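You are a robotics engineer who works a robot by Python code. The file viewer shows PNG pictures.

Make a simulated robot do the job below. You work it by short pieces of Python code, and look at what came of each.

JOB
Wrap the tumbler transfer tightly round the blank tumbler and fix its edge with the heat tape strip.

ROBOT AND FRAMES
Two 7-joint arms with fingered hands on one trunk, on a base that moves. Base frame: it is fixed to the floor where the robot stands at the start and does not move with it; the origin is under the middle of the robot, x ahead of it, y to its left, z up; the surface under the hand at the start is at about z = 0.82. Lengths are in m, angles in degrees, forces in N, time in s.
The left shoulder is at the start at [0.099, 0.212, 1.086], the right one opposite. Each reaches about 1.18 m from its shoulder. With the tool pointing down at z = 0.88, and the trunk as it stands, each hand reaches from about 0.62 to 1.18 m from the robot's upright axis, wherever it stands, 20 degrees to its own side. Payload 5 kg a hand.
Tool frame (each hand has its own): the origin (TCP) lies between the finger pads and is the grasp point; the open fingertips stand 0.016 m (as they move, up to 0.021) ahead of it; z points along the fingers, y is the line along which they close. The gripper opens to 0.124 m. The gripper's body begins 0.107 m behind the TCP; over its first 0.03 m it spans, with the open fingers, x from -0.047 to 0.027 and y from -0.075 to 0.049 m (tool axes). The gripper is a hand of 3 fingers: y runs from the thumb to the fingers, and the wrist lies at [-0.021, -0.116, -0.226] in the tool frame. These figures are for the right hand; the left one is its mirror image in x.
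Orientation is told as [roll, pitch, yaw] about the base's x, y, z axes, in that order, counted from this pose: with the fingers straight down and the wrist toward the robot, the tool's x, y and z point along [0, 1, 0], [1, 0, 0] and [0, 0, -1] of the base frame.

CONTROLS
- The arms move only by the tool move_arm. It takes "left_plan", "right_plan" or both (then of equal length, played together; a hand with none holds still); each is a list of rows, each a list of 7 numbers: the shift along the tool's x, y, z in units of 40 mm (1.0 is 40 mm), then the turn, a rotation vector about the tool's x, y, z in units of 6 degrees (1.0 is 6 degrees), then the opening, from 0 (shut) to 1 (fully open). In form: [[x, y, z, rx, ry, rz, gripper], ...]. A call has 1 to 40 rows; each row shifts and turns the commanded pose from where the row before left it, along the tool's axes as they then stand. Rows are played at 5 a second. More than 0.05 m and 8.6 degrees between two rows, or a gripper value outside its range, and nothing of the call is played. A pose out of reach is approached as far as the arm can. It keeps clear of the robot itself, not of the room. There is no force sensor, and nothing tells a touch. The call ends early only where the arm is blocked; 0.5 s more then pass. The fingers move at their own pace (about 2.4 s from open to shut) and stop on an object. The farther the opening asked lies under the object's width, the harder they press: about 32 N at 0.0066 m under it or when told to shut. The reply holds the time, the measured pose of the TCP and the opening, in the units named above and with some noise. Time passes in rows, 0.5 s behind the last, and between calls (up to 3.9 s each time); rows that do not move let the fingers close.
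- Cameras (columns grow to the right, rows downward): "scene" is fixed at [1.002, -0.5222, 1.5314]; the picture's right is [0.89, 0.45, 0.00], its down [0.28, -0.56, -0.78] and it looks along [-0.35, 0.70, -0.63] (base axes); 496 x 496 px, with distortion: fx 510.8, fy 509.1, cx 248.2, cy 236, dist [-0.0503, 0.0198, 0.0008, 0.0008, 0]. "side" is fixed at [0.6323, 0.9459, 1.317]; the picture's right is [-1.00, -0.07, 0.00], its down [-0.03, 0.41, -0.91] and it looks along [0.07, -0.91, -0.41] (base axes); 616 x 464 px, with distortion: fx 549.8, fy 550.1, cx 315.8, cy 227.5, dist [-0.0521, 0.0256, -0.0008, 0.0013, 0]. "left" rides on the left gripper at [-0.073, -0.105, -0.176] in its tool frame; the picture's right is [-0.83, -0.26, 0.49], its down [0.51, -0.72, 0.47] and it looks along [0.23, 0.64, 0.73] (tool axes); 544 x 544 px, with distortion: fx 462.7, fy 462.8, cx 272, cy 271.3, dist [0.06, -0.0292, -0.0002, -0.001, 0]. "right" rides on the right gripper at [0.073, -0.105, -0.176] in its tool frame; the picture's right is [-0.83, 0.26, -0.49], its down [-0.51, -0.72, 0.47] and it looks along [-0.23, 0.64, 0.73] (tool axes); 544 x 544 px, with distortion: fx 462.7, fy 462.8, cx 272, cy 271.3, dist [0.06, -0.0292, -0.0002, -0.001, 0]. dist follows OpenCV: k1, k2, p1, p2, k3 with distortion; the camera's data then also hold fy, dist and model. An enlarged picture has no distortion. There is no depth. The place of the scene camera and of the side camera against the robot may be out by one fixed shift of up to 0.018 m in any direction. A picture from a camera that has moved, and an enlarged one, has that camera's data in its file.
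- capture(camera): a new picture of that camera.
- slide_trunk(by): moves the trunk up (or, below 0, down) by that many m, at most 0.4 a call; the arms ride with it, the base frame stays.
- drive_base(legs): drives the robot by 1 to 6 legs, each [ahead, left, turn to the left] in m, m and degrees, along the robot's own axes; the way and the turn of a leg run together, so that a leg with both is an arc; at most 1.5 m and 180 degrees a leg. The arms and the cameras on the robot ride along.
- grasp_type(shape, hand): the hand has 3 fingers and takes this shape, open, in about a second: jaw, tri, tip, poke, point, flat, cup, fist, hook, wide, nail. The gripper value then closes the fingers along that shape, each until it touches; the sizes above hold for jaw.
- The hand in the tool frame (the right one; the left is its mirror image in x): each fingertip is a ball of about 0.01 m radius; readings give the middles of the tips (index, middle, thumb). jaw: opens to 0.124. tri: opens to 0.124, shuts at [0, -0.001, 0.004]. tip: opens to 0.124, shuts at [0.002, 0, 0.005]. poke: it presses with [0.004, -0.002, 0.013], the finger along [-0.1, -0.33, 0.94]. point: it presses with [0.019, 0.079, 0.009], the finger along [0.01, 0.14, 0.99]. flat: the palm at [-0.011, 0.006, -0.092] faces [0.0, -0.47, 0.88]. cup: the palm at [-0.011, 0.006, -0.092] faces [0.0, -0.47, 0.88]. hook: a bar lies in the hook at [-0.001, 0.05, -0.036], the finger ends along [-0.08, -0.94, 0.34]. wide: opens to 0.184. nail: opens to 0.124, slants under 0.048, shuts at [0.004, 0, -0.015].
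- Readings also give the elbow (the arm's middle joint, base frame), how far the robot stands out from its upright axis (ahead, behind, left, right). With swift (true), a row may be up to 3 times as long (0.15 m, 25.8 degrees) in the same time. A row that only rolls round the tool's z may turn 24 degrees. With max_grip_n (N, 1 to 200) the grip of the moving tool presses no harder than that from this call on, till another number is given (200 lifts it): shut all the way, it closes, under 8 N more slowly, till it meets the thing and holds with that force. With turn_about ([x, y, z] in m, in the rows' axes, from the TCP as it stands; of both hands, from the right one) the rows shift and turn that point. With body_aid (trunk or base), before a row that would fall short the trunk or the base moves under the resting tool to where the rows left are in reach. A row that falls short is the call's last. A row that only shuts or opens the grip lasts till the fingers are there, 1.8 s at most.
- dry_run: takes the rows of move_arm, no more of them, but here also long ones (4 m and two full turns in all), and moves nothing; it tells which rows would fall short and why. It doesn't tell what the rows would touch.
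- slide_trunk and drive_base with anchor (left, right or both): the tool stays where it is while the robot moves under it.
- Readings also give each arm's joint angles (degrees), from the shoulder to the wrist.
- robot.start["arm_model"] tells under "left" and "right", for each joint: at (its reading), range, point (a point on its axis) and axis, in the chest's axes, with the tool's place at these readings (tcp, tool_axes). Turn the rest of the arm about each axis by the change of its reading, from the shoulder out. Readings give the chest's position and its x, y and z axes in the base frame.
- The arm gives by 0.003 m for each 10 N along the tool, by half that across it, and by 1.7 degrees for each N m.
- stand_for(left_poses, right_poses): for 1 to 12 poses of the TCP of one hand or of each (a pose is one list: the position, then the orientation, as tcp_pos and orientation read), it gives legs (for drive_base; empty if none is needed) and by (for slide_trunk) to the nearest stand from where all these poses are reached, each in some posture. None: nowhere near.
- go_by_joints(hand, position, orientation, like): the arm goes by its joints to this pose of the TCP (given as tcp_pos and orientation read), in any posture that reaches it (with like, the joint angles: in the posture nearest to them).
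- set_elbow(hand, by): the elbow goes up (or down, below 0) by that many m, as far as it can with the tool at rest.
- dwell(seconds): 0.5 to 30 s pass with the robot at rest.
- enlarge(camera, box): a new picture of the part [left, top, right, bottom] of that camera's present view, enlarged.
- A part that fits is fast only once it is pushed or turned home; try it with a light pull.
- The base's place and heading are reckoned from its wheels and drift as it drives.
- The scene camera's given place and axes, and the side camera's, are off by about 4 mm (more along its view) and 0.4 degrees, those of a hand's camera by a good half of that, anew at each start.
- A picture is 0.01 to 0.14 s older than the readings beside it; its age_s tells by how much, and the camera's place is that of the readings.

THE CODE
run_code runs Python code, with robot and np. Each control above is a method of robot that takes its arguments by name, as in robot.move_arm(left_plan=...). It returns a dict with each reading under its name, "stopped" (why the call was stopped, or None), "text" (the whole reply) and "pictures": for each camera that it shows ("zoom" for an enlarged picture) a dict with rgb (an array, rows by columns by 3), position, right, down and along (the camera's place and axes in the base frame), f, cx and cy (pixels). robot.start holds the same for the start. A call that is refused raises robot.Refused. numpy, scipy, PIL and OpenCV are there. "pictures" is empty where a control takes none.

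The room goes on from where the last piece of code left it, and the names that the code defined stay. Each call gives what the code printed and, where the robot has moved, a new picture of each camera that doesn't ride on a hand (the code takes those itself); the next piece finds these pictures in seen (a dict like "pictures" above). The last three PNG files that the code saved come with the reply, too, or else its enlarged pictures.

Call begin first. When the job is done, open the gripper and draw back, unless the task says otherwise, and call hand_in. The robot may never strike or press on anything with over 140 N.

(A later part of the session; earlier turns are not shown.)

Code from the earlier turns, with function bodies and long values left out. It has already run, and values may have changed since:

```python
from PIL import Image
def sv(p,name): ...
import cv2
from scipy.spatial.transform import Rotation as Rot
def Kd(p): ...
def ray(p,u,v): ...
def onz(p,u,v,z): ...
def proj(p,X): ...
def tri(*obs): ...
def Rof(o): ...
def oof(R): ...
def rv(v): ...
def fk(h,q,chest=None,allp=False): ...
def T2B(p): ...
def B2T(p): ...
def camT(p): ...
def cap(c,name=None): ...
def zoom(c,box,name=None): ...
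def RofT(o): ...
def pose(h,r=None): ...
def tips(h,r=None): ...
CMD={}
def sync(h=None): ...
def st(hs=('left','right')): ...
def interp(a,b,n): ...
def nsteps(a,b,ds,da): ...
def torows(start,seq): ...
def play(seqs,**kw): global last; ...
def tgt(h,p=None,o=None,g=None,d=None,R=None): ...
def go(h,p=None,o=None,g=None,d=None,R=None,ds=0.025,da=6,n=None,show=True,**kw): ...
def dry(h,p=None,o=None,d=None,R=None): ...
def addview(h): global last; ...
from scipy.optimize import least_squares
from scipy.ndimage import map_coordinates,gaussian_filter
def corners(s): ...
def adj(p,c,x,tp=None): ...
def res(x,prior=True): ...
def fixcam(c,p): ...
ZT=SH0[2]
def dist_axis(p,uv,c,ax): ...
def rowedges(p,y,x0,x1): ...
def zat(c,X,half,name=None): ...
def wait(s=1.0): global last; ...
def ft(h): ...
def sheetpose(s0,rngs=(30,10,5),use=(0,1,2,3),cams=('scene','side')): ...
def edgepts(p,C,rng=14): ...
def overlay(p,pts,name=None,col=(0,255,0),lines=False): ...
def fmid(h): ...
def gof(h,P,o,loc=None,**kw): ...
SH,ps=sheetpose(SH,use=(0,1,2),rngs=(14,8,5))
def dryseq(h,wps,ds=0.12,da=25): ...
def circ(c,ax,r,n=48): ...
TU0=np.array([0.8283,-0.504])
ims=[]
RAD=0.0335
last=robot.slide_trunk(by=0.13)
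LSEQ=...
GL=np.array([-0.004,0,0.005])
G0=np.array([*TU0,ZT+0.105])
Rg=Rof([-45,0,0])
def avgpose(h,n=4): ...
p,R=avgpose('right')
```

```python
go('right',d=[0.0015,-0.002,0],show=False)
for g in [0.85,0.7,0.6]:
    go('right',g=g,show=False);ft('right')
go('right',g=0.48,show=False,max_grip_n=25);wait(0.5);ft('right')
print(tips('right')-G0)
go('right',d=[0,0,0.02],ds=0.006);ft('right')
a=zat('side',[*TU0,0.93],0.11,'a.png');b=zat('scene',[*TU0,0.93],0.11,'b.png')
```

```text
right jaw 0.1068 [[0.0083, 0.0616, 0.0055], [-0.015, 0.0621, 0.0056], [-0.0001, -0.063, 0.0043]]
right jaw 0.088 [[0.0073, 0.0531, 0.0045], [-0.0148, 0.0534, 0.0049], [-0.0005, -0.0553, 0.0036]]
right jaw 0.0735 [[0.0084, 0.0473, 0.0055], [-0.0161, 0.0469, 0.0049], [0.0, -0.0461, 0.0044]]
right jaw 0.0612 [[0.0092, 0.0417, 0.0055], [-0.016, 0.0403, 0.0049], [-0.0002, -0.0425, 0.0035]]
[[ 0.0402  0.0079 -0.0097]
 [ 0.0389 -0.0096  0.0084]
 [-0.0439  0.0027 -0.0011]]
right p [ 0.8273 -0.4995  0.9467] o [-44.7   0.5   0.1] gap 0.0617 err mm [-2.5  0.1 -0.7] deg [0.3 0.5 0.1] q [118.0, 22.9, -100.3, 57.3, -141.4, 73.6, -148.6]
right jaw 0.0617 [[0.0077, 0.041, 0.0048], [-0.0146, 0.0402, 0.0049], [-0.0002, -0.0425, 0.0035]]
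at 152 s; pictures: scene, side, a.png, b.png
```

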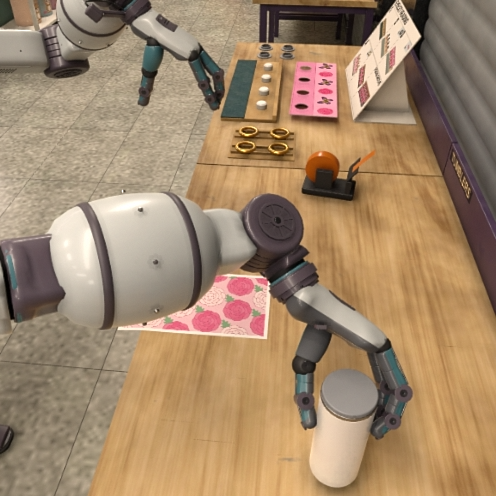

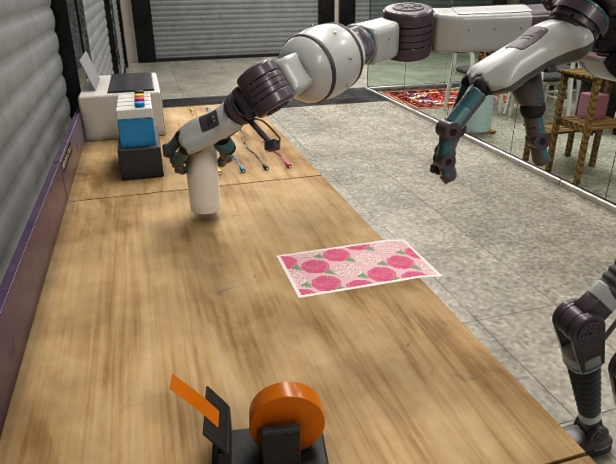

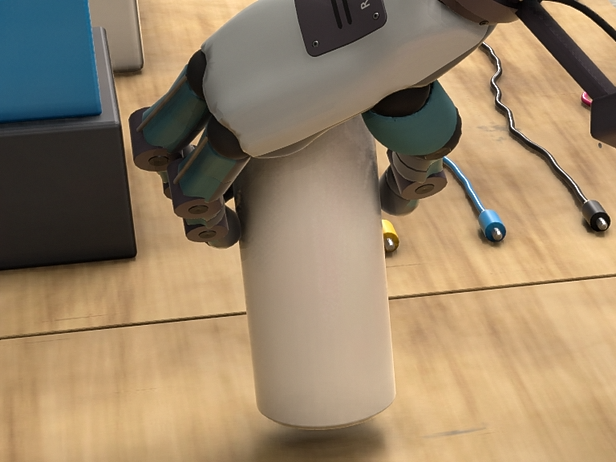

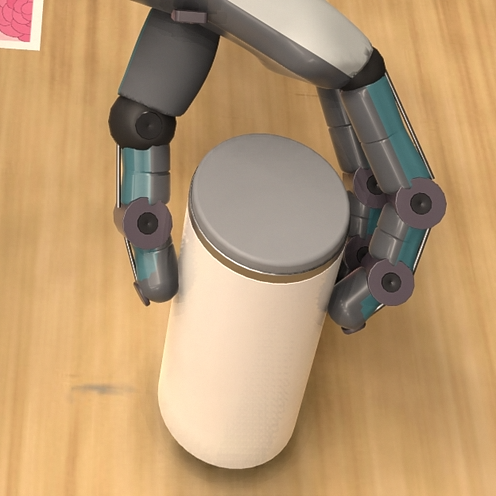

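```python
go('right',g=0.43,show=False);ft('right')
go('right',d=[0,0,0.06],ds=0.015,show=False)
gof('right',[0.68,-0.32,1.01],[0,0,0],GL,ds=0.02,da=4)
L1=0.139
UN=SH[0]-0.135+L1;VC=SH[1]
# tumbler bottom end at VC+0.082, grip point 0.105 from the bottom
GP=np.array([UN,VC+0.082-0.105,ZT+RAD])
gof('right',GP+[0,0,0.03],[45,0,0],GL,ds=0.015,da=4);ft('right')
TL=0.169
def cylpts(p,c,ax,r=RAD,n=12):
    # c: centre of the bottom end, ax: toward the lid; returns silhouette points with tangents
    o=p['position'];w=o-c;w=w-(w@ax)*ax;D=np.linalg.norm(w);w/=D;b=np.cross(ax,w);cs=r/D;sn=np.sqrt(1-cs*cs);out=[]
    for sg in(1,-1):
        for t in np.linspace(0.012,0.15,n): out.append((c+ax*t+r*(cs*w+sg*sn*b),ax))
    for t,rr in((0.002,r-0.0005),(TL-0.002,r-0.002)):
        cc=c+ax*t;front=((o-cc)@ax>0)==(t>0.1)
        for a in np.radians(np.linspace(-70,70,9)):
            a=a+np.pi if front else a
            out.append((cc+rr*(np.cos(a)*w+np.sin(a)*b),-np.sin(a)*w+np.cos(a)*b))
    return out
def showcyl(p,c,ax,name=None):
    return overlay(p,np.array([k[0] for k in cylpts(p,c,ax)]),name)
p,R=avgpose('right',3);c=p+R@GL;ax=R@Rof([45,0,0]).T@np.array([0,-1.,0]);cb=c-ax*0.105;print(c-GP,ax)
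V=[zat('side',c,0.10),zat('scene',c,0.12),cap('right')]
for i,p in enumerate(V): showcyl(p,cb,ax,f'{i}.png')
```

```text
right jaw 0.06 [[0.0089, 0.0414, 0.0051], [-0.0155, 0.0396, 0.0051], [-0.0005, -0.041, 0.0026]]
right p [ 0.6778 -0.3169  1.0149] o [ 0.3  0.2 -0.1] gap 0.0591 err mm [-2.2 -0.9 -0.1] deg [ 0.3  0.2 -0.1] q [114.9, 37.1, -80.8, 92.1, -122.9, 75.0, -123.8]
right p [ 0.5906 -0.2188  0.8932] o [45.2  0.2 -0.1] gap 0.0591 err mm [-1.4  0.2  1.7] deg [ 0.2  0.2 -0.1] q [88.0, 45.8, -70.7, 104.1, -125.9, 37.0, -103.2]
right jaw 0.0591 [[0.0077, 0.0414, 0.0055], [-0.015, 0.0399, 0.0041], [-0.0007, -0.0413, 0.003]]
[-0.0015  0.0006  0.0315] [-0.0018 -1.     -0.0035]
at 161 s; pictures: scene, side, 0.png, 1.png, 2.png
```

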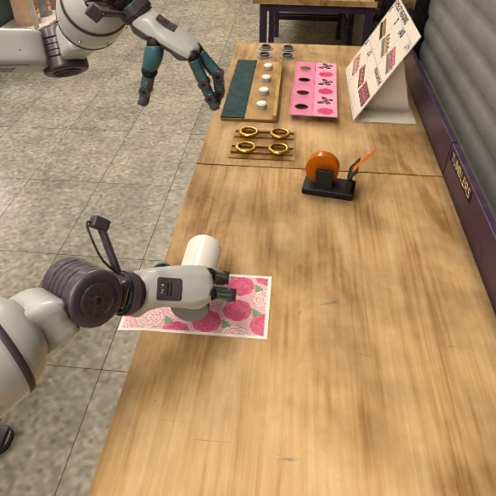

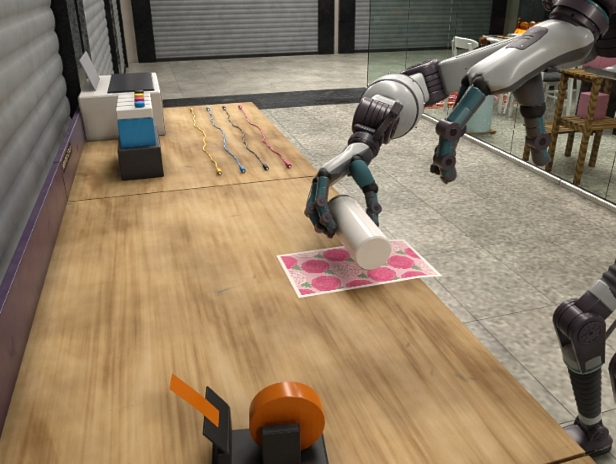

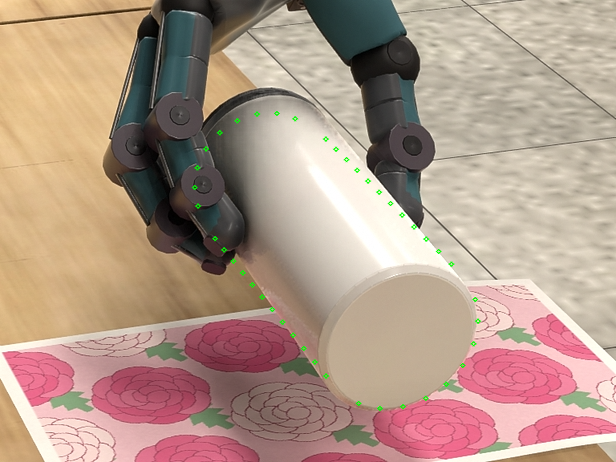

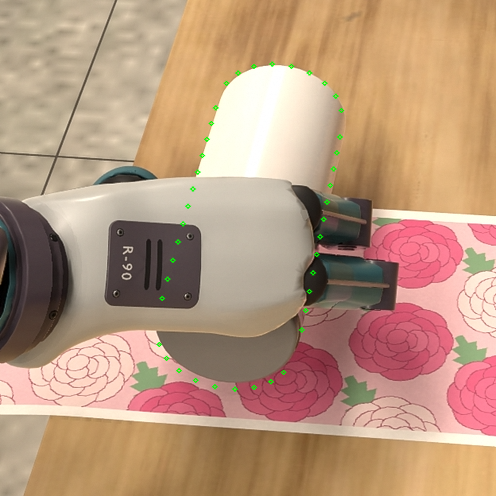

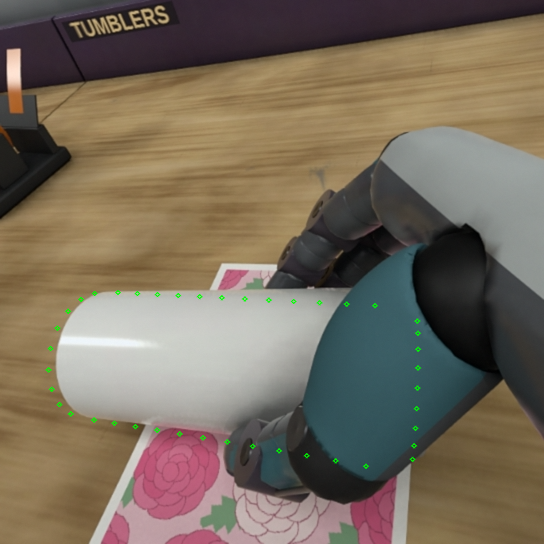

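```python
def cylobs(p,cb,ax,rng):
    im=np.stack([gaussian_filter(np.asarray(p['rgb'])[...,k].astype(float),0.8) for k in range(3)],-1);H,W=im.shape[:2];out=[]
    for j,(X,t) in enumerate(cylpts(p,cb,ax)):
        a,b=proj(p,[X,X+t*0.001]);n=np.array([-(b-a)[1],(b-a)[0]]);n/=np.linalg.norm(n)
        s=np.arange(-rng,rng+.01,.5);P=a+np.outer(s,n)
        if P.min()<3 or P[:,0].max()>W-4 or P[:,1].max()>H-4: continue
        v=np.stack([map_coordinates(im[...,k],[P[:,1],P[:,0]],order=1) for k in range(3)],-1)
        g=np.linalg.norm(np.gradient(v,axis=0),axis=1);k=np.argmax(g)
        if g[k]<2.5 or k in(0,len(s)-1): continue
        out.append((j,P[k],n))
    return out
def axof(y): 
    a=np.array([y[0],-1,y[1]]);return a/np.linalg.norm(a)
def fitcyl(V,cb,ax,rngs=(14,8,4),flat=False,skip=None):
    y=np.r_[cb,ax[0]/-ax[1],ax[2]/-ax[1]]
    for rg in rngs:
        O=[[o for o in cylobs(p,y[:3],axof(y[3:]),rg) if not(skip and skip(i,o))] for i,p in enumerate(V)]
        def f(y):
            r=[]
            for p,E in zip(V,O):
                uv=proj(p,[k[0] for k in cylpts(p,y[:3],axof(y[3:]))]);r+=[(uv[j]-P)@n for j,P,n in E]
            if flat: r+=[(y[2]-ZT-RAD)*2e4,y[4]*2e3]
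            return np.array(r)
        so=least_squares(f,y,loss='cauchy',f_scale=max(1,rg/5),x_scale=[.01]*3+[.05]*2);y=so.x
    print('cyl bottom',y[:3],'yaw,tilt deg',np.degrees(y[3:]),'inl',(abs(so.fun)<1.5).sum(),len(so.fun));return y[:3],axof(y[3:])
cb,ax=fitcyl(V,cb+[0,-0.002,0],axof([0,0.06]))
for i,p in enumerate(V): showcyl(p,cb,ax,f'{i}.png')
```

```text
cyl bottom [ 0.5919 -0.1168  0.8863] yaw,tilt deg [-0.2787  4.1771] inl 64 91
at 161 s; pictures: 0.png, 1.png, 2.png
```

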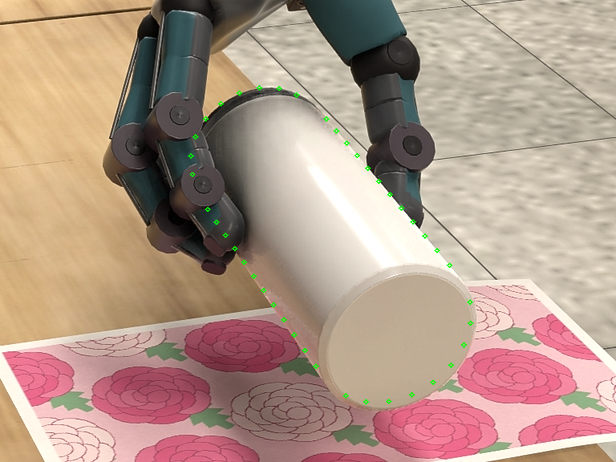

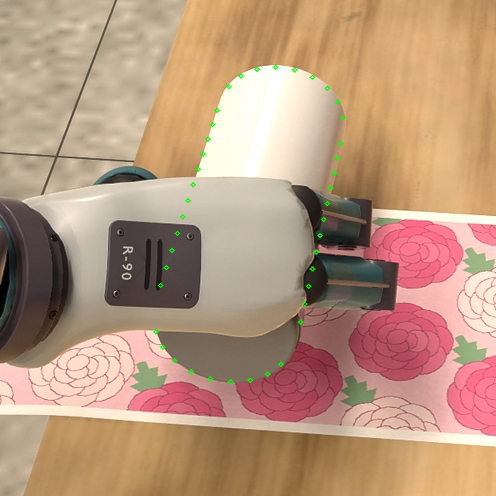

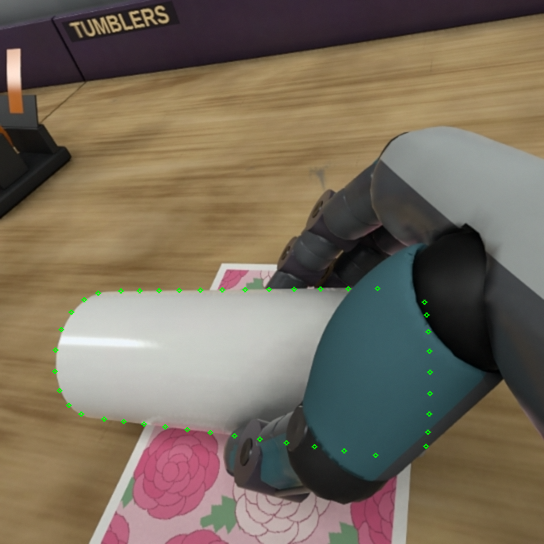

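```python
def rot_between(a,b):
    v=np.cross(a,b);s=np.linalg.norm(v);return Rot.from_rotvec(v/max(s,1e-12)*np.arctan2(s,a@b)).as_matrix()
def carry(h,cb,ax,cb2,ax2,**kw):
    D=rot_between(ax,ax2);p,R=CMD[h];return go(h,cb2+D@(p-cb),R=D@R,**kw)
axS=np.array([np.sin(SH[3]),-np.cos(SH[3]),0]);cbS=np.array([UN,VC+0.082,ZT+RAD+0.0003])
carry('right',cb,ax,cbS+[0,0,0.006],axS,ds=0.006,da=1)
wait(0.5)
V=[zat('side',GP,0.10),zat('scene',GP,0.12),cap('right')]
cb,ax=fitcyl(V,cbS+[0,0,0.006],axS,rngs=(10,6,4));print(cb-cbS)
for i,p in enumerate(V): showcyl(overlay(p,corners(SH),col=(0,0,255)),cb,ax,f'{i}.png')
```

```text
right p [ 0.5893 -0.2154  0.8609] o [49.5  0.3 -0.1] gap 0.0591 err mm [-3.   0.1  1.6] deg [ 0.3  0.3 -0.2] q [84.3, 45.3, -70.6, 101.7, -125.5, 30.6, -104.1]
cyl bottom [ 0.5891 -0.1107  0.8605] yaw,tilt deg [0.6617 0.4951] inl 62 99
[-0.0029  0.0025  0.005 ]
at 163 s; pictures: scene, side, 0.png, 1.png, 2.png
```

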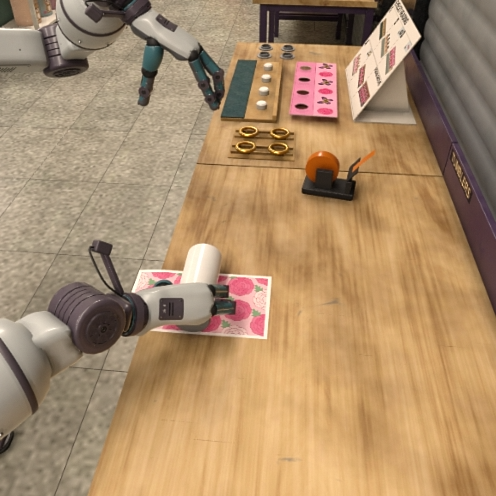

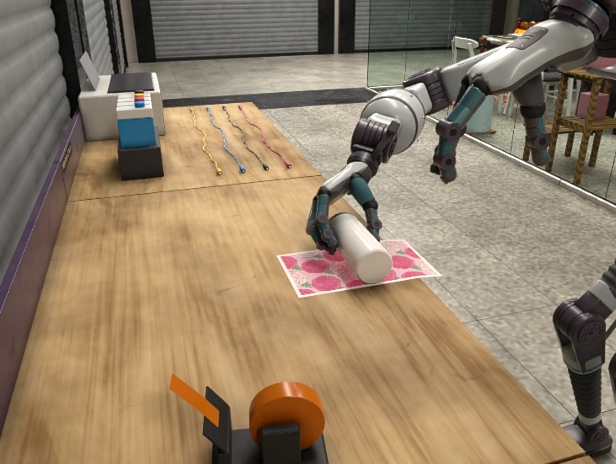

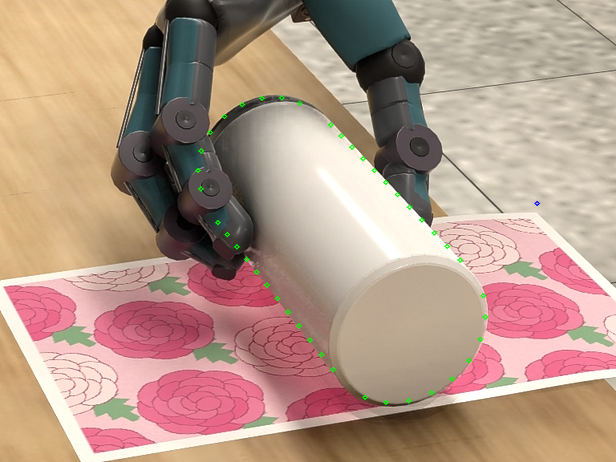

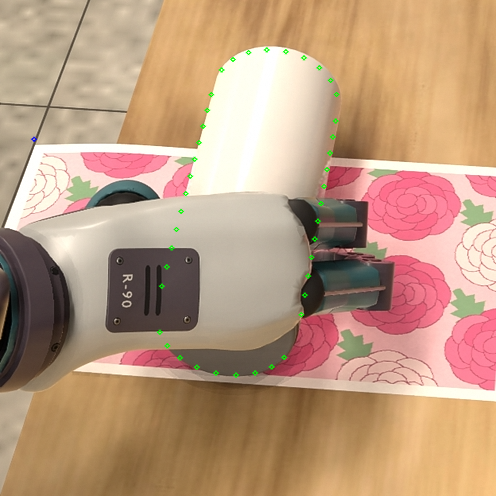

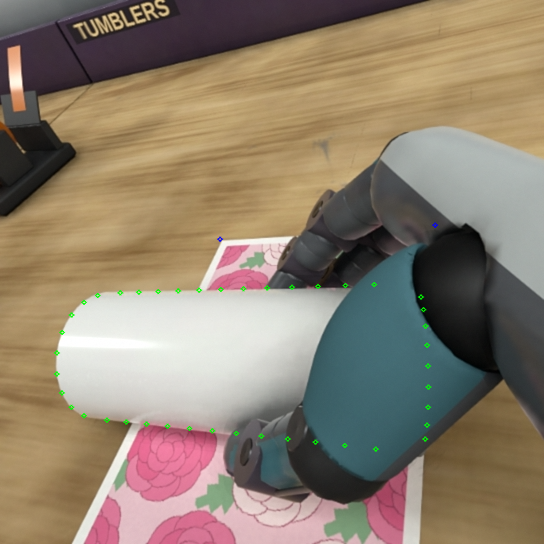

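```python
cbm=(cb+cbS+[0,0,0.006])/2;axm=(ax+axS)/2;axm/=np.linalg.norm(axm)
carry('right',cbm,axm,cbS+[0,0,0.003],axS,n=2)
go('right',d=[0,0,-0.0035],n=3)
for g in [0.50,0.54,0.60]:
    go('right',g=g,show=False);ft('right')
wait(1)
V=[zat('side',GP,0.10),zat('scene',GP,0.12),cap('right')]
cb,ax=fitcyl(V,cbS,axS,rngs=(10,6,4),flat=True);print(cb-cbS)
wait(2)
V=[zat('side',GP,0.10),zat('scene',GP,0.12),cap('right')]
cb,ax=fitcyl(V,cb,ax,rngs=(10,6,4),flat=True);print(cb-cbS)
showcyl(V[0],cb,ax,'0.png');
```

```text
right p [ 0.5911 -0.2155  0.8572] o [49.4  0.2  0. ] gap 0.0591 err mm [-1.9  1.2  0.9] deg [-0.   0.2  0.3] q [84.7, 45.4, -71.6, 101.3, -125.6, 29.9, -103.8]
right p [ 0.5895 -0.2163  0.8546] o [49.5  0.3 -0. ] gap 0.0591 err mm [-3.5  0.4  1.8] deg [0.1 0.3 0.3] q [84.5, 45.4, -71.5, 101.3, -125.7, 29.6, -103.8]
right jaw 0.0641 [[0.008, 0.0431, 0.0042], [-0.0148, 0.0404, 0.0048], [0.0008, -0.0434, 0.0043]]
right jaw 0.0694 [[0.0079, 0.0458, 0.0056], [-0.016, 0.0433, 0.0057], [-0.0006, -0.0468, 0.0039]]
right jaw 0.0734 [[0.009, 0.0473, 0.0049], [-0.0164, 0.0461, 0.0056], [0.0004, -0.048, 0.0038]]
cyl bottom [ 0.5887 -0.1091  0.8552] yaw,tilt deg [ 1.2096 -0.001 ] inl 53 96
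[-0.0033  0.0041 -0.0003]
cyl bottom [ 0.5886 -0.1086  0.8552] yaw,tilt deg [1.3495 0.0054] inl 58 97
[-0.0034  0.0046 -0.0003]
at 170 s; pictures: scene, side, 0.png
```

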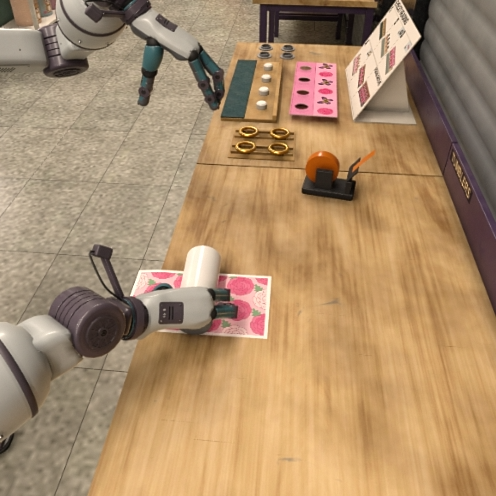

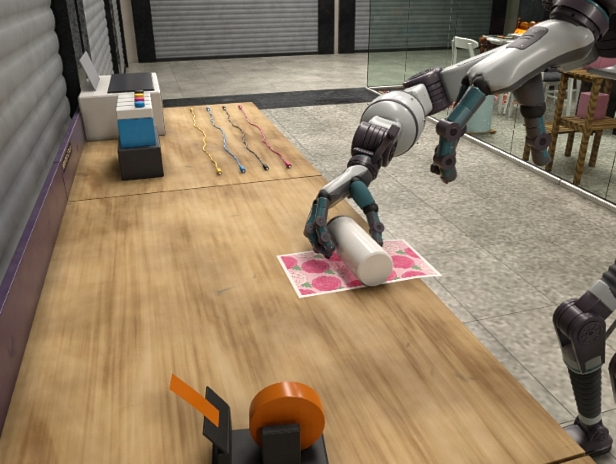

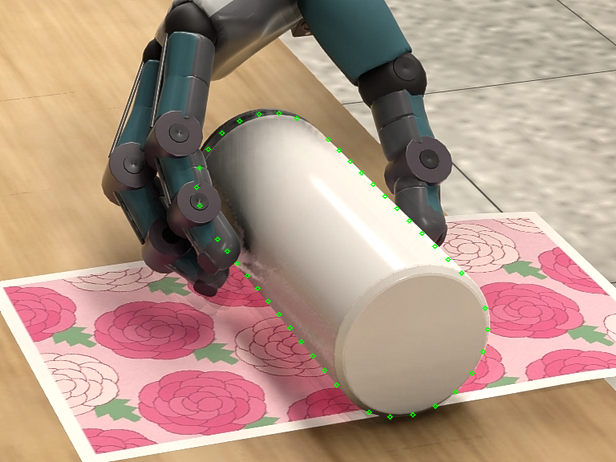

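```python
go('right',g=0.8,show=False);wait(2)
V=[zat('side',GP,0.10),zat('scene',GP,0.12),cap('right')]
cb2,ax2=fitcyl(V,cb,ax,rngs=(14,6,4),flat=True)
if abs(cb2[0]-cb[0])<0.002:
    go('right',g=1.0,show=False)
    go('right',d=[0,-0.03,0.05],ds=0.015,show=False)
    go('right',[0.55,-0.40,0.95],[50,0,10])
    wait(0.5)
    V=[zat('side',GP,0.10),zat('scene',GP,0.12),cap('right')]
    cb,ax=fitcyl(V,cb,ax,rngs=(10,6,4),flat=True);print(cb-cbS)
    SH,ps=sheetpose(SH,use=(0,1,2),rngs=(8,5))
    for i,p in enumerate(V): showcyl(p,cb,ax,f'{i}.png')
```

```text
cyl bottom [ 0.5876 -0.1105  0.8552] yaw,tilt deg [2.3872 0.008 ] inl 52 99
right p [ 0.5464 -0.3983  0.949 ] o [50.1  0.3 10.1] gap 0.1214 err mm [-3.6  1.7 -1. ] deg [0.  0.3 0.1] q [87.0, 63.9, -65.4, 102.1, -72.3, 35.5, -154.6]
cyl bottom [ 0.5885 -0.1093  0.8552] yaw,tilt deg [2.0849 0.0114] inl 73 112
[-0.0036  0.0039 -0.0003]
sheet [ 0.5879 -0.1952] deg 0.14 med res 0.139414468287782
at 178 s; pictures: scene, side, 0.png, 1.png, 2.png
```

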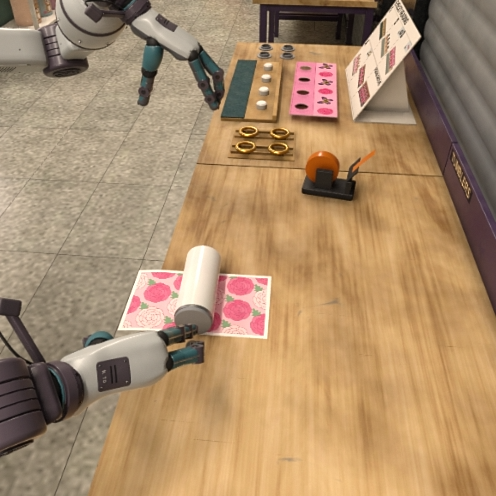

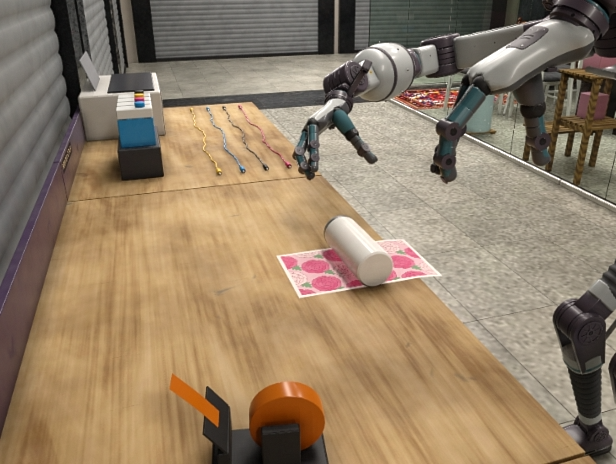

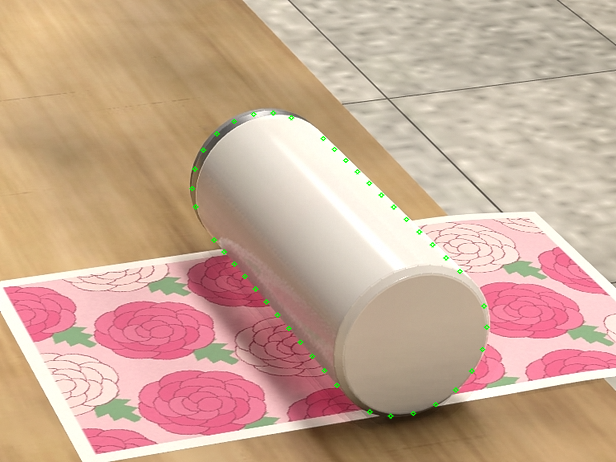

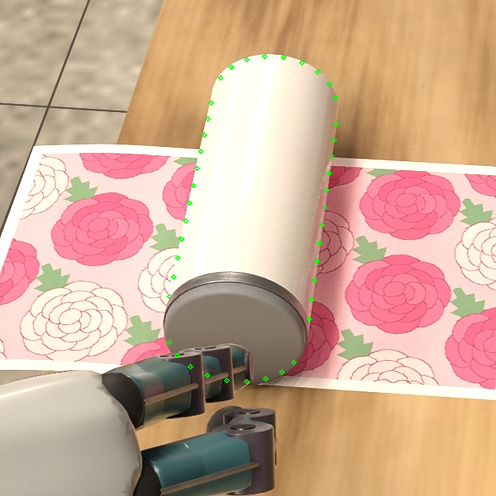

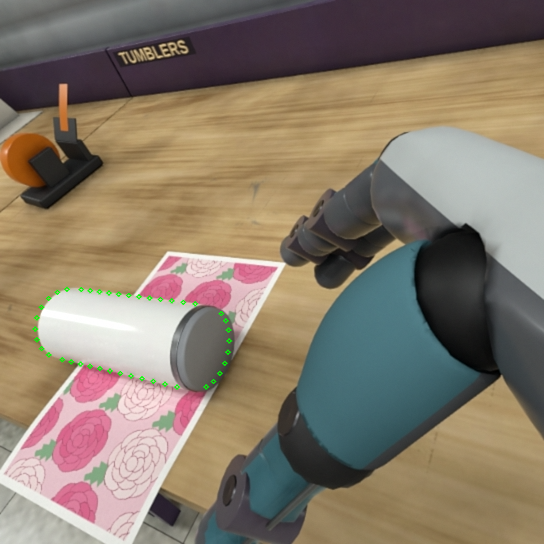

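```python
def campose(h,target,dist,o):
    R=Rof(o);s=-1 if h=='left' else 1
    cp=np.array([s*0.073,-0.105,-0.176]);al=np.array([-s*0.23,0.64,0.73])
    return np.array(target)-R@al*dist-R@cp
go('right',[0.55,-0.48,1.0],[40,0,10],show=False)
go('left',[0.56,-0.10,0.99],[-10,20,0])
wait(0.5)
pl=cap('left','l.png')
uv=proj(pl,GP)[0];print(uv,pl['position'])
pz=zoom('left',[max(0,uv[0]-140),max(0,uv[1]-140),min(544,uv[0]+140),min(544,uv[1]+140)])
showcyl(overlay(pz,corners(SH),col=(0,0,255)),cb,ax,'0.png');
```

```text
left p [ 0.5563 -0.101   0.9907] o [-10.1  20.2   0. ] gap 0.1235 err mm [-3.7 -1.   0.7] deg [-0.1  0.2  0. ] q [88.8, 32.3, -44.0, 100.4, 58.1, -102.9, 53.6]
[442.6811 279.4088] [ 0.5238 -0.1409  1.2031]
at 182 s; pictures: scene, side, l.png, 0.png
```

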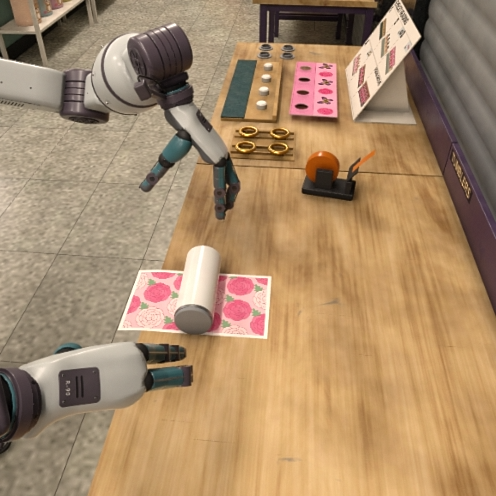

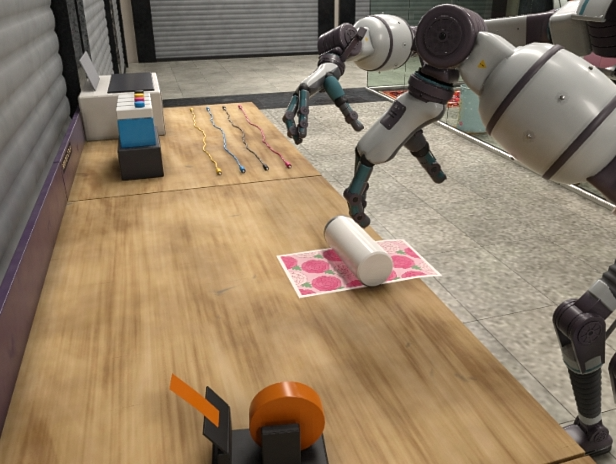

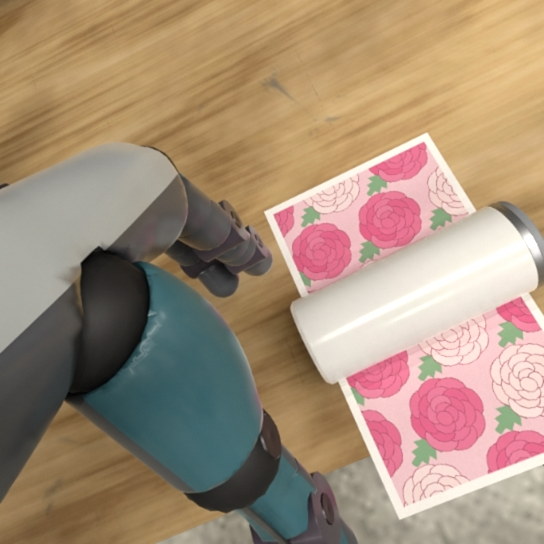

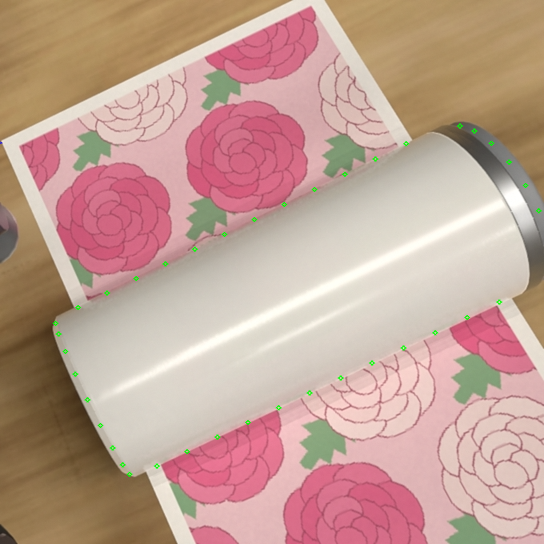

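```python
def rectify(p,c,hu,hv,z,res=0.0003,name=None,grid=0.02):
    # image: up = +u, right = -v
    us=c[0]+hu-np.arange(int(2*hu/res))*res;vs=c[1]+hv-np.arange(int(2*hv/res))*res
    U,Vv=np.meshgrid(us,vs,indexing='ij');X=np.stack([U,Vv,np.full_like(U,z)],-1).reshape(-1,3)
    K,d=Kd(p);Rm=np.array([p['right'],p['down'],p['along']]);cc=(X-p['position'])@Rm.T;x=cc[:,0]/cc[:,2];y=cc[:,1]/cc[:,2];r2=x*x+y*y
    k=1+d[0]*r2+d[1]*r2*r2;xd=x*k+2*d[2]*x*y+d[3]*(r2+2*x*x);yd=y*k+d[2]*(r2+2*y*y)+2*d[3]*x*y
    im=cv2.remap(np.asarray(p['rgb']).astype(np.uint8),(K[0,0]*xd+K[0,2]).reshape(U.shape).astype(np.float32),(K[1,1]*yd+K[1,2]).reshape(U.shape).astype(np.float32),cv2.INTER_CUBIC)
    if name: Image.fromarray(im).save(name)
    return im,us,vs
go('left',[0.56,-0.145,0.99],[-10,20,0],show=False);wait(0.5)
pl=cap('left');uv=proj(pl,[0.59,-0.195,0.855])[0]
pz=zoom('left',[max(0,uv[0]-150),max(0,uv[1]-150),min(544,uv[0]+150),min(544,uv[1]+150)])
im,us,vs=rectify(pz,[0.59,-0.195],0.055,0.10,ZT+RAD+0.005,res=0.0002,name='a.png')
im2,us2,vs2=rectify(pl,[0.60,-0.195],0.15,0.10,ZT,res=0.0004,name='b.png')
print(us[0],vs[0],us2[0],vs2[0],pz['position'])
```

```text
0.645 -0.095 0.75 -0.095 [ 0.5266 -0.1871  1.2018]
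at 183 s; pictures: scene, side, a.png, b.png
```

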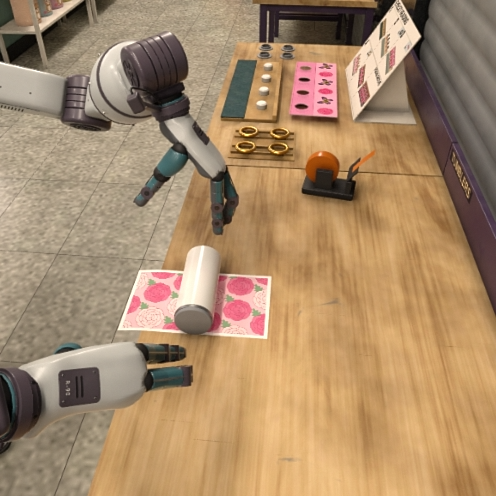

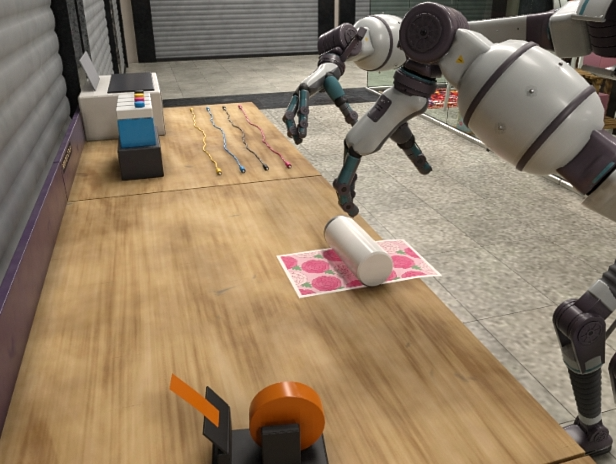

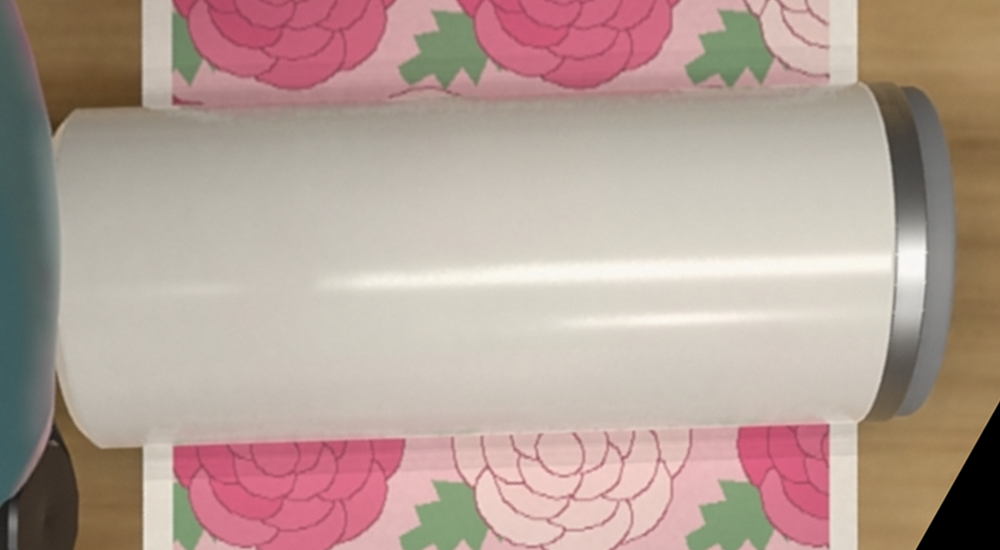

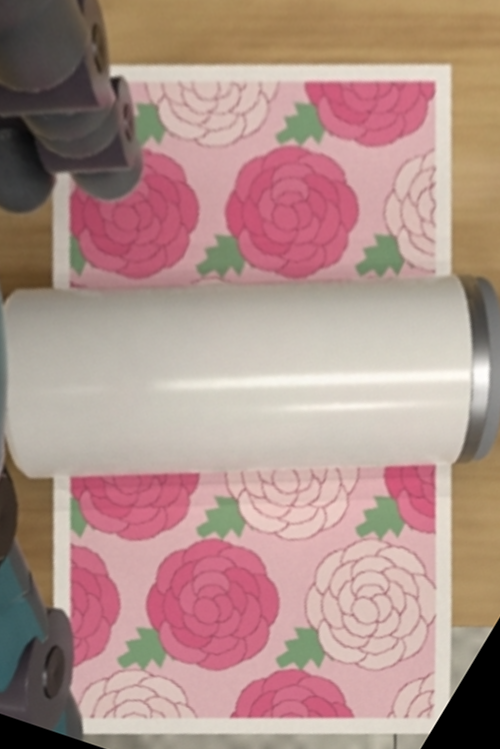

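```python
RAD=0.0333
GLL=np.array([0.002,0,0.0045])
TC=np.array([0.5915,-0.194,ZT+RAD])
gof('left',TC+[0,0,0.09],[0,0,2],GLL,show=False)
gof('left',TC,[0,0,2],GLL,ds=0.012)
def settle(h,n=3,tol=0.0007):
    # trims the command so that the measured pose meets the wanted one; returns the offset
    p,R=avgpose(h,n);e=p-CMD[h][0];return e
e=settle('left');print(e)
go('left',d=-e,show=False)
for g in [0.85,0.7,0.6,0.55]:
    go('left',g=g,show=False);ft('left')
go('left',g=0.49,show=False,max_grip_n=15);wait(0.5);ft('left')
V=[zat('side',GP,0.10),zat('scene',GP,0.12),cap('left')]
sv(V[0],'0.png');sv(V[1],'1.png')
rectify(V[2],[0.59,-0.195],0.07,0.10,ZT+RAD+0.005,res=0.00025,name='a.png');
```

```text
left p [ 0.5894 -0.1956  0.86  ] o [0.1 0.3 1.8] gap 0.1235 err mm [-2.1  0.4  0.5] deg [ 0.1  0.3 -0.2] q [84.2, 25.9, -60.5, 101.7, 27.9, -89.8, 60.8]
[-0.0019  0.0011  0.0015]
left jaw 0.1031 [[-0.0082, 0.0574, 0.0052], [0.0148, 0.0603, 0.0049], [-0.0003, -0.0549, 0.0054]]
left jaw 0.086 [[-0.0081, 0.0539, 0.005], [0.0151, 0.0529, 0.0054], [0.0003, -0.0529, 0.0041]]
left jaw 0.0713 [[-0.008, 0.046, 0.0045], [0.0157, 0.047, 0.0049], [0.0, -0.0446, 0.0032]]
left jaw 0.0682 [[-0.0087, 0.0444, 0.0049], [0.0161, 0.0436, 0.005], [0.0004, -0.0449, 0.0038]]
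left jaw 0.0628 [[-0.0086, 0.0406, 0.0056], [0.017, 0.0421, 0.006], [0.0001, -0.0417, 0.0025]]
at 194 s; pictures: scene, side, 0.png, 1.png, a.png
```

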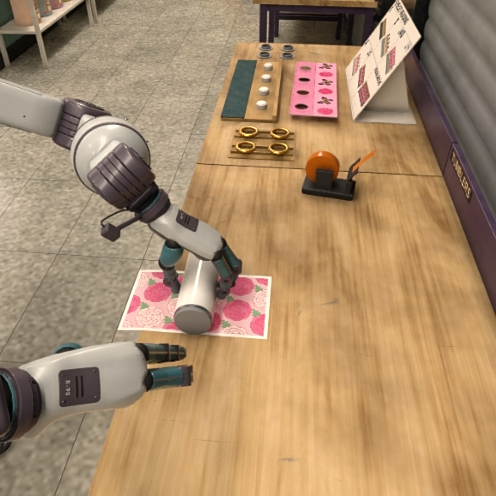

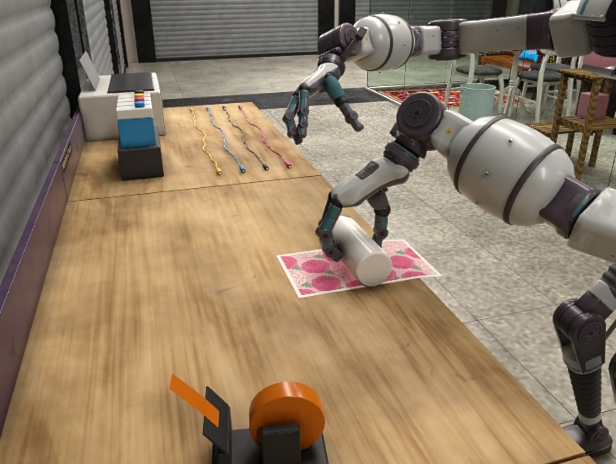

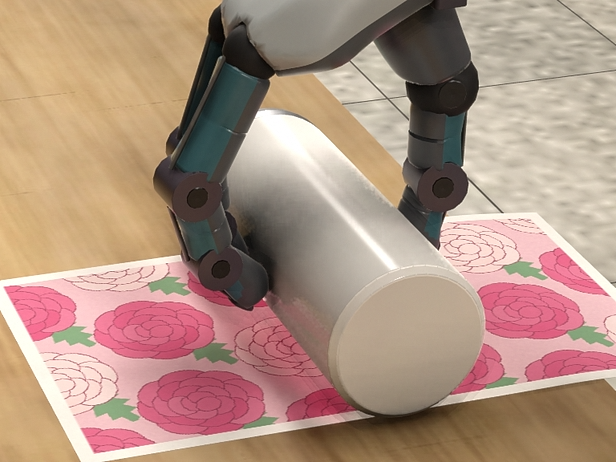

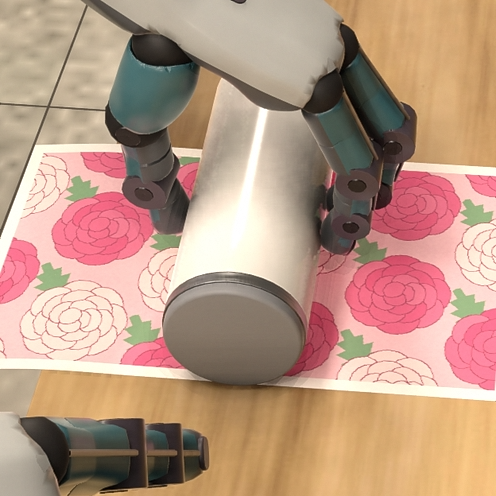

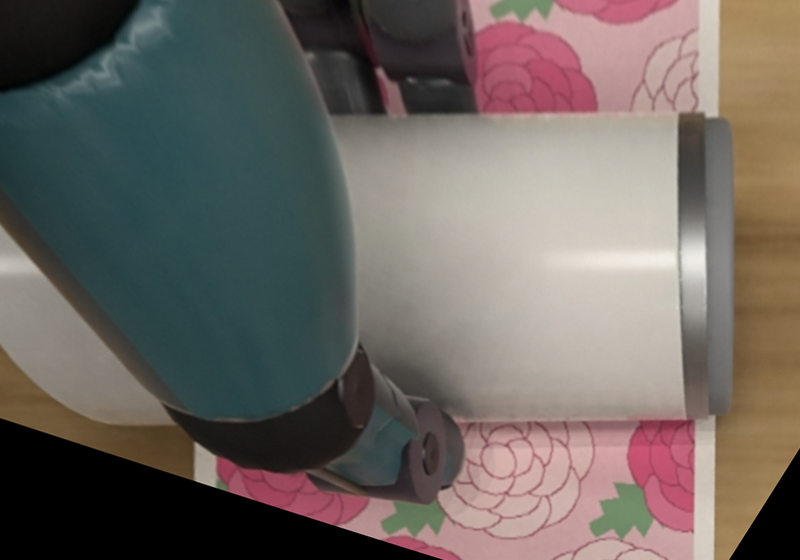

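```python
go('left',g=0.47,show=False)
go('left',d=[0,0,0.004],n=2,show=False)
go('left',d=[0,-0.0033,0],o=[0,0,1.0],n=2,show=False)
go('left',d=[0,0,-0.0045],n=3)
for g in [0.51,0.55,0.62,0.8,1.0]: go('left',g=g,show=False)
go('left',d=[0,0,0.07],ds=0.02,show=False)
go('left',[0.56,-0.135,0.99],[-10,20,0],show=False);wait(0.5)
pl=cap('left');uv=proj(pl,[0.59,-0.195,0.855])[0]
pz=zoom('left',[max(0,uv[0]-150),max(0,uv[1]-150),min(544,uv[0]+150),min(544,uv[1]+150)])
im,us,vs=rectify(pz,[0.59,-0.195],0.055,0.10,ZT+RAD+0.005,res=0.0002,name='a.png')
im2,us2,vs2=rectify(pl,[0.60,-0.195],0.15,0.10,ZT,res=0.0004,name='b.png')
```

```text
left p [ 0.592  -0.2011  0.8569] o [0.1 0.2 1.3] gap 0.0615 err mm [-1.4 -0.6 -0.6] deg [0.1 0.2 0.3] q [84.8, 25.7, -61.4, 101.1, 28.1, -89.0, 60.9]
at 210 s; pictures: scene, side, a.png, b.png
```

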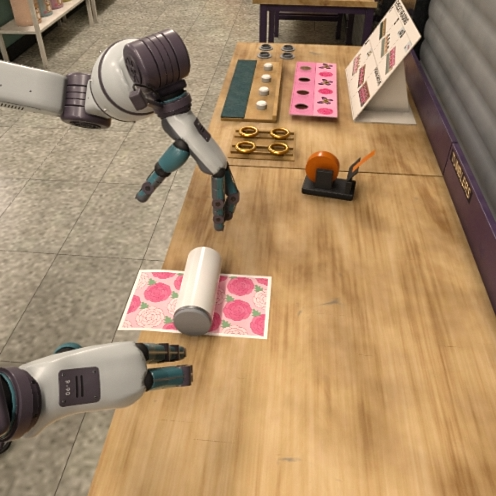

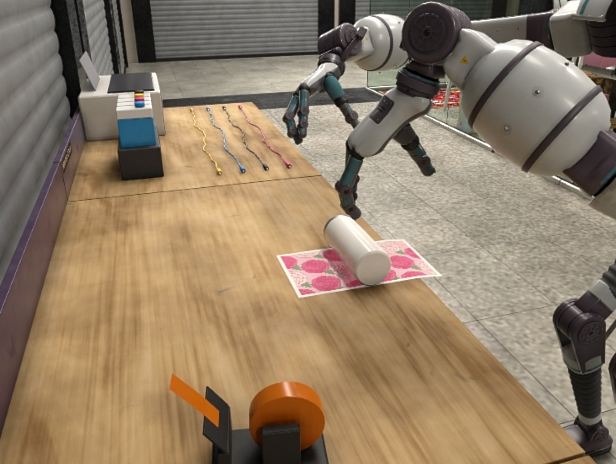

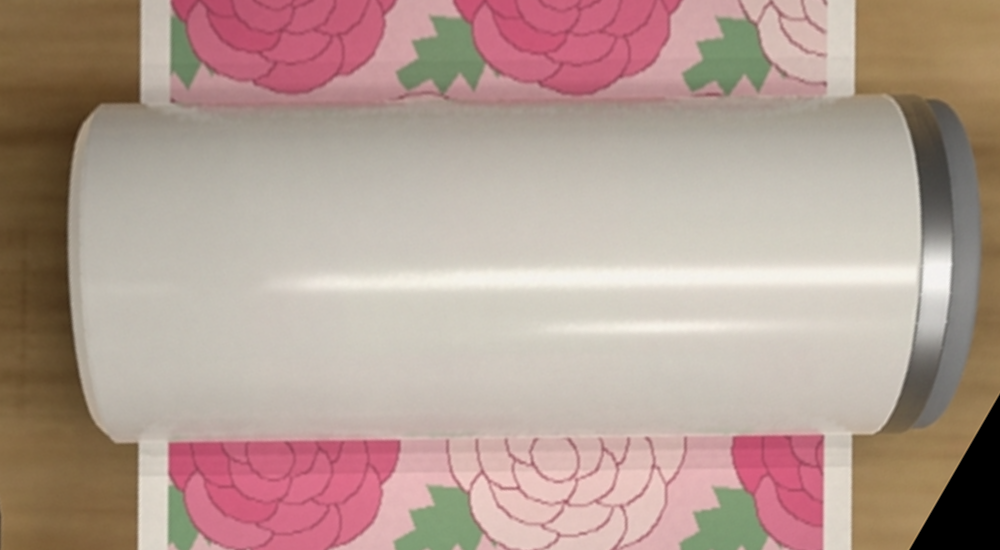

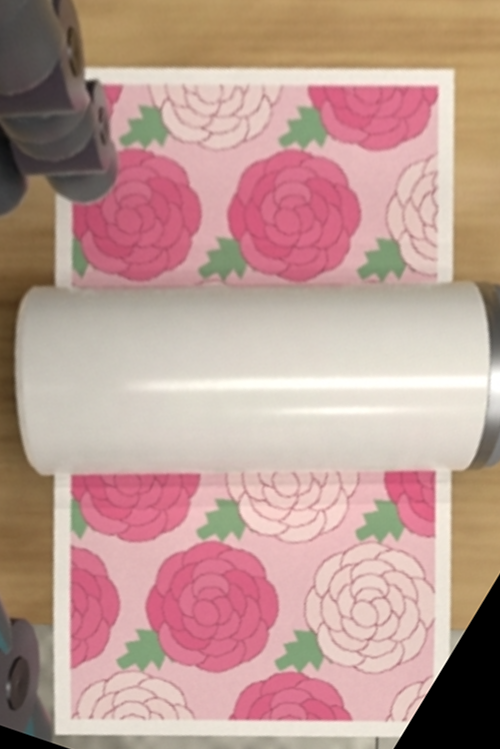

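```python
TC=np.array([0.591,-0.199,ZT+RAD])
gof('left',TC+[0,0,0.09],[0,0,1.5],GLL,show=False)
gof('left',TC+[0.0017,-0.0005,-0.001],[0,0,1.5],GLL,ds=0.012)
for g in [0.85,0.7,0.6,0.55,0.49,0.47]: go('left',g=g,show=False)
ft('left')
go('left',d=[0,0,0.003],n=2,show=False)
go('left',d=[0,0.0005,0],o=[0,0,0.0],n=2,show=False)
go('left',d=[0,0,-0.0035],n=3)
for g in [0.51,0.55,0.62,0.8,1.0]: go('left',g=g,show=False)
go('left',d=[0,0,0.07],ds=0.02,show=False)
go('left',[0.56,-0.135,0.99],[-10,20,0],show=False);wait(0.5)
pl=cap('left');uv=proj(pl,[0.59,-0.195,0.855])[0]
pz=zoom('left',[max(0,uv[0]-150),max(0,uv[1]-150),min(544,uv[0]+150),min(544,uv[1]+150)])
im,us,vs=rectify(pz,[0.59,-0.195],0.055,0.10,ZT+RAD+0.005,res=0.0002,name='a.png')
im2,us2,vs2=rectify(pl,[0.60,-0.195],0.15,0.10,ZT,res=0.0004,name='b.png')
```

```text
left p [ 0.5917 -0.2015  0.8598] o [0.1 0.  1.3] gap 0.1187 err mm [-1.  -0.   1.3] deg [ 0.1  0.  -0.2] q [85.0, 25.6, -61.5, 101.3, 28.0, -89.2, 61.2]
left jaw 0.0611 [[-0.0083, 0.0414, 0.0051], [0.0155, 0.0403, 0.0051], [0.0002, -0.042, 0.0041]]
left p [ 0.5911 -0.2021  0.8584] o [ 0.2  0.2 -0. ] gap 0.0613 err mm [-1.7 -1.1  0.4] deg [ 0.2  0.2 -0. ] q [84.9, 25.9, -61.4, 101.5, 28.5, -88.5, 59.9]
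at 236 s; pictures: scene, side, a.png, b.png
```

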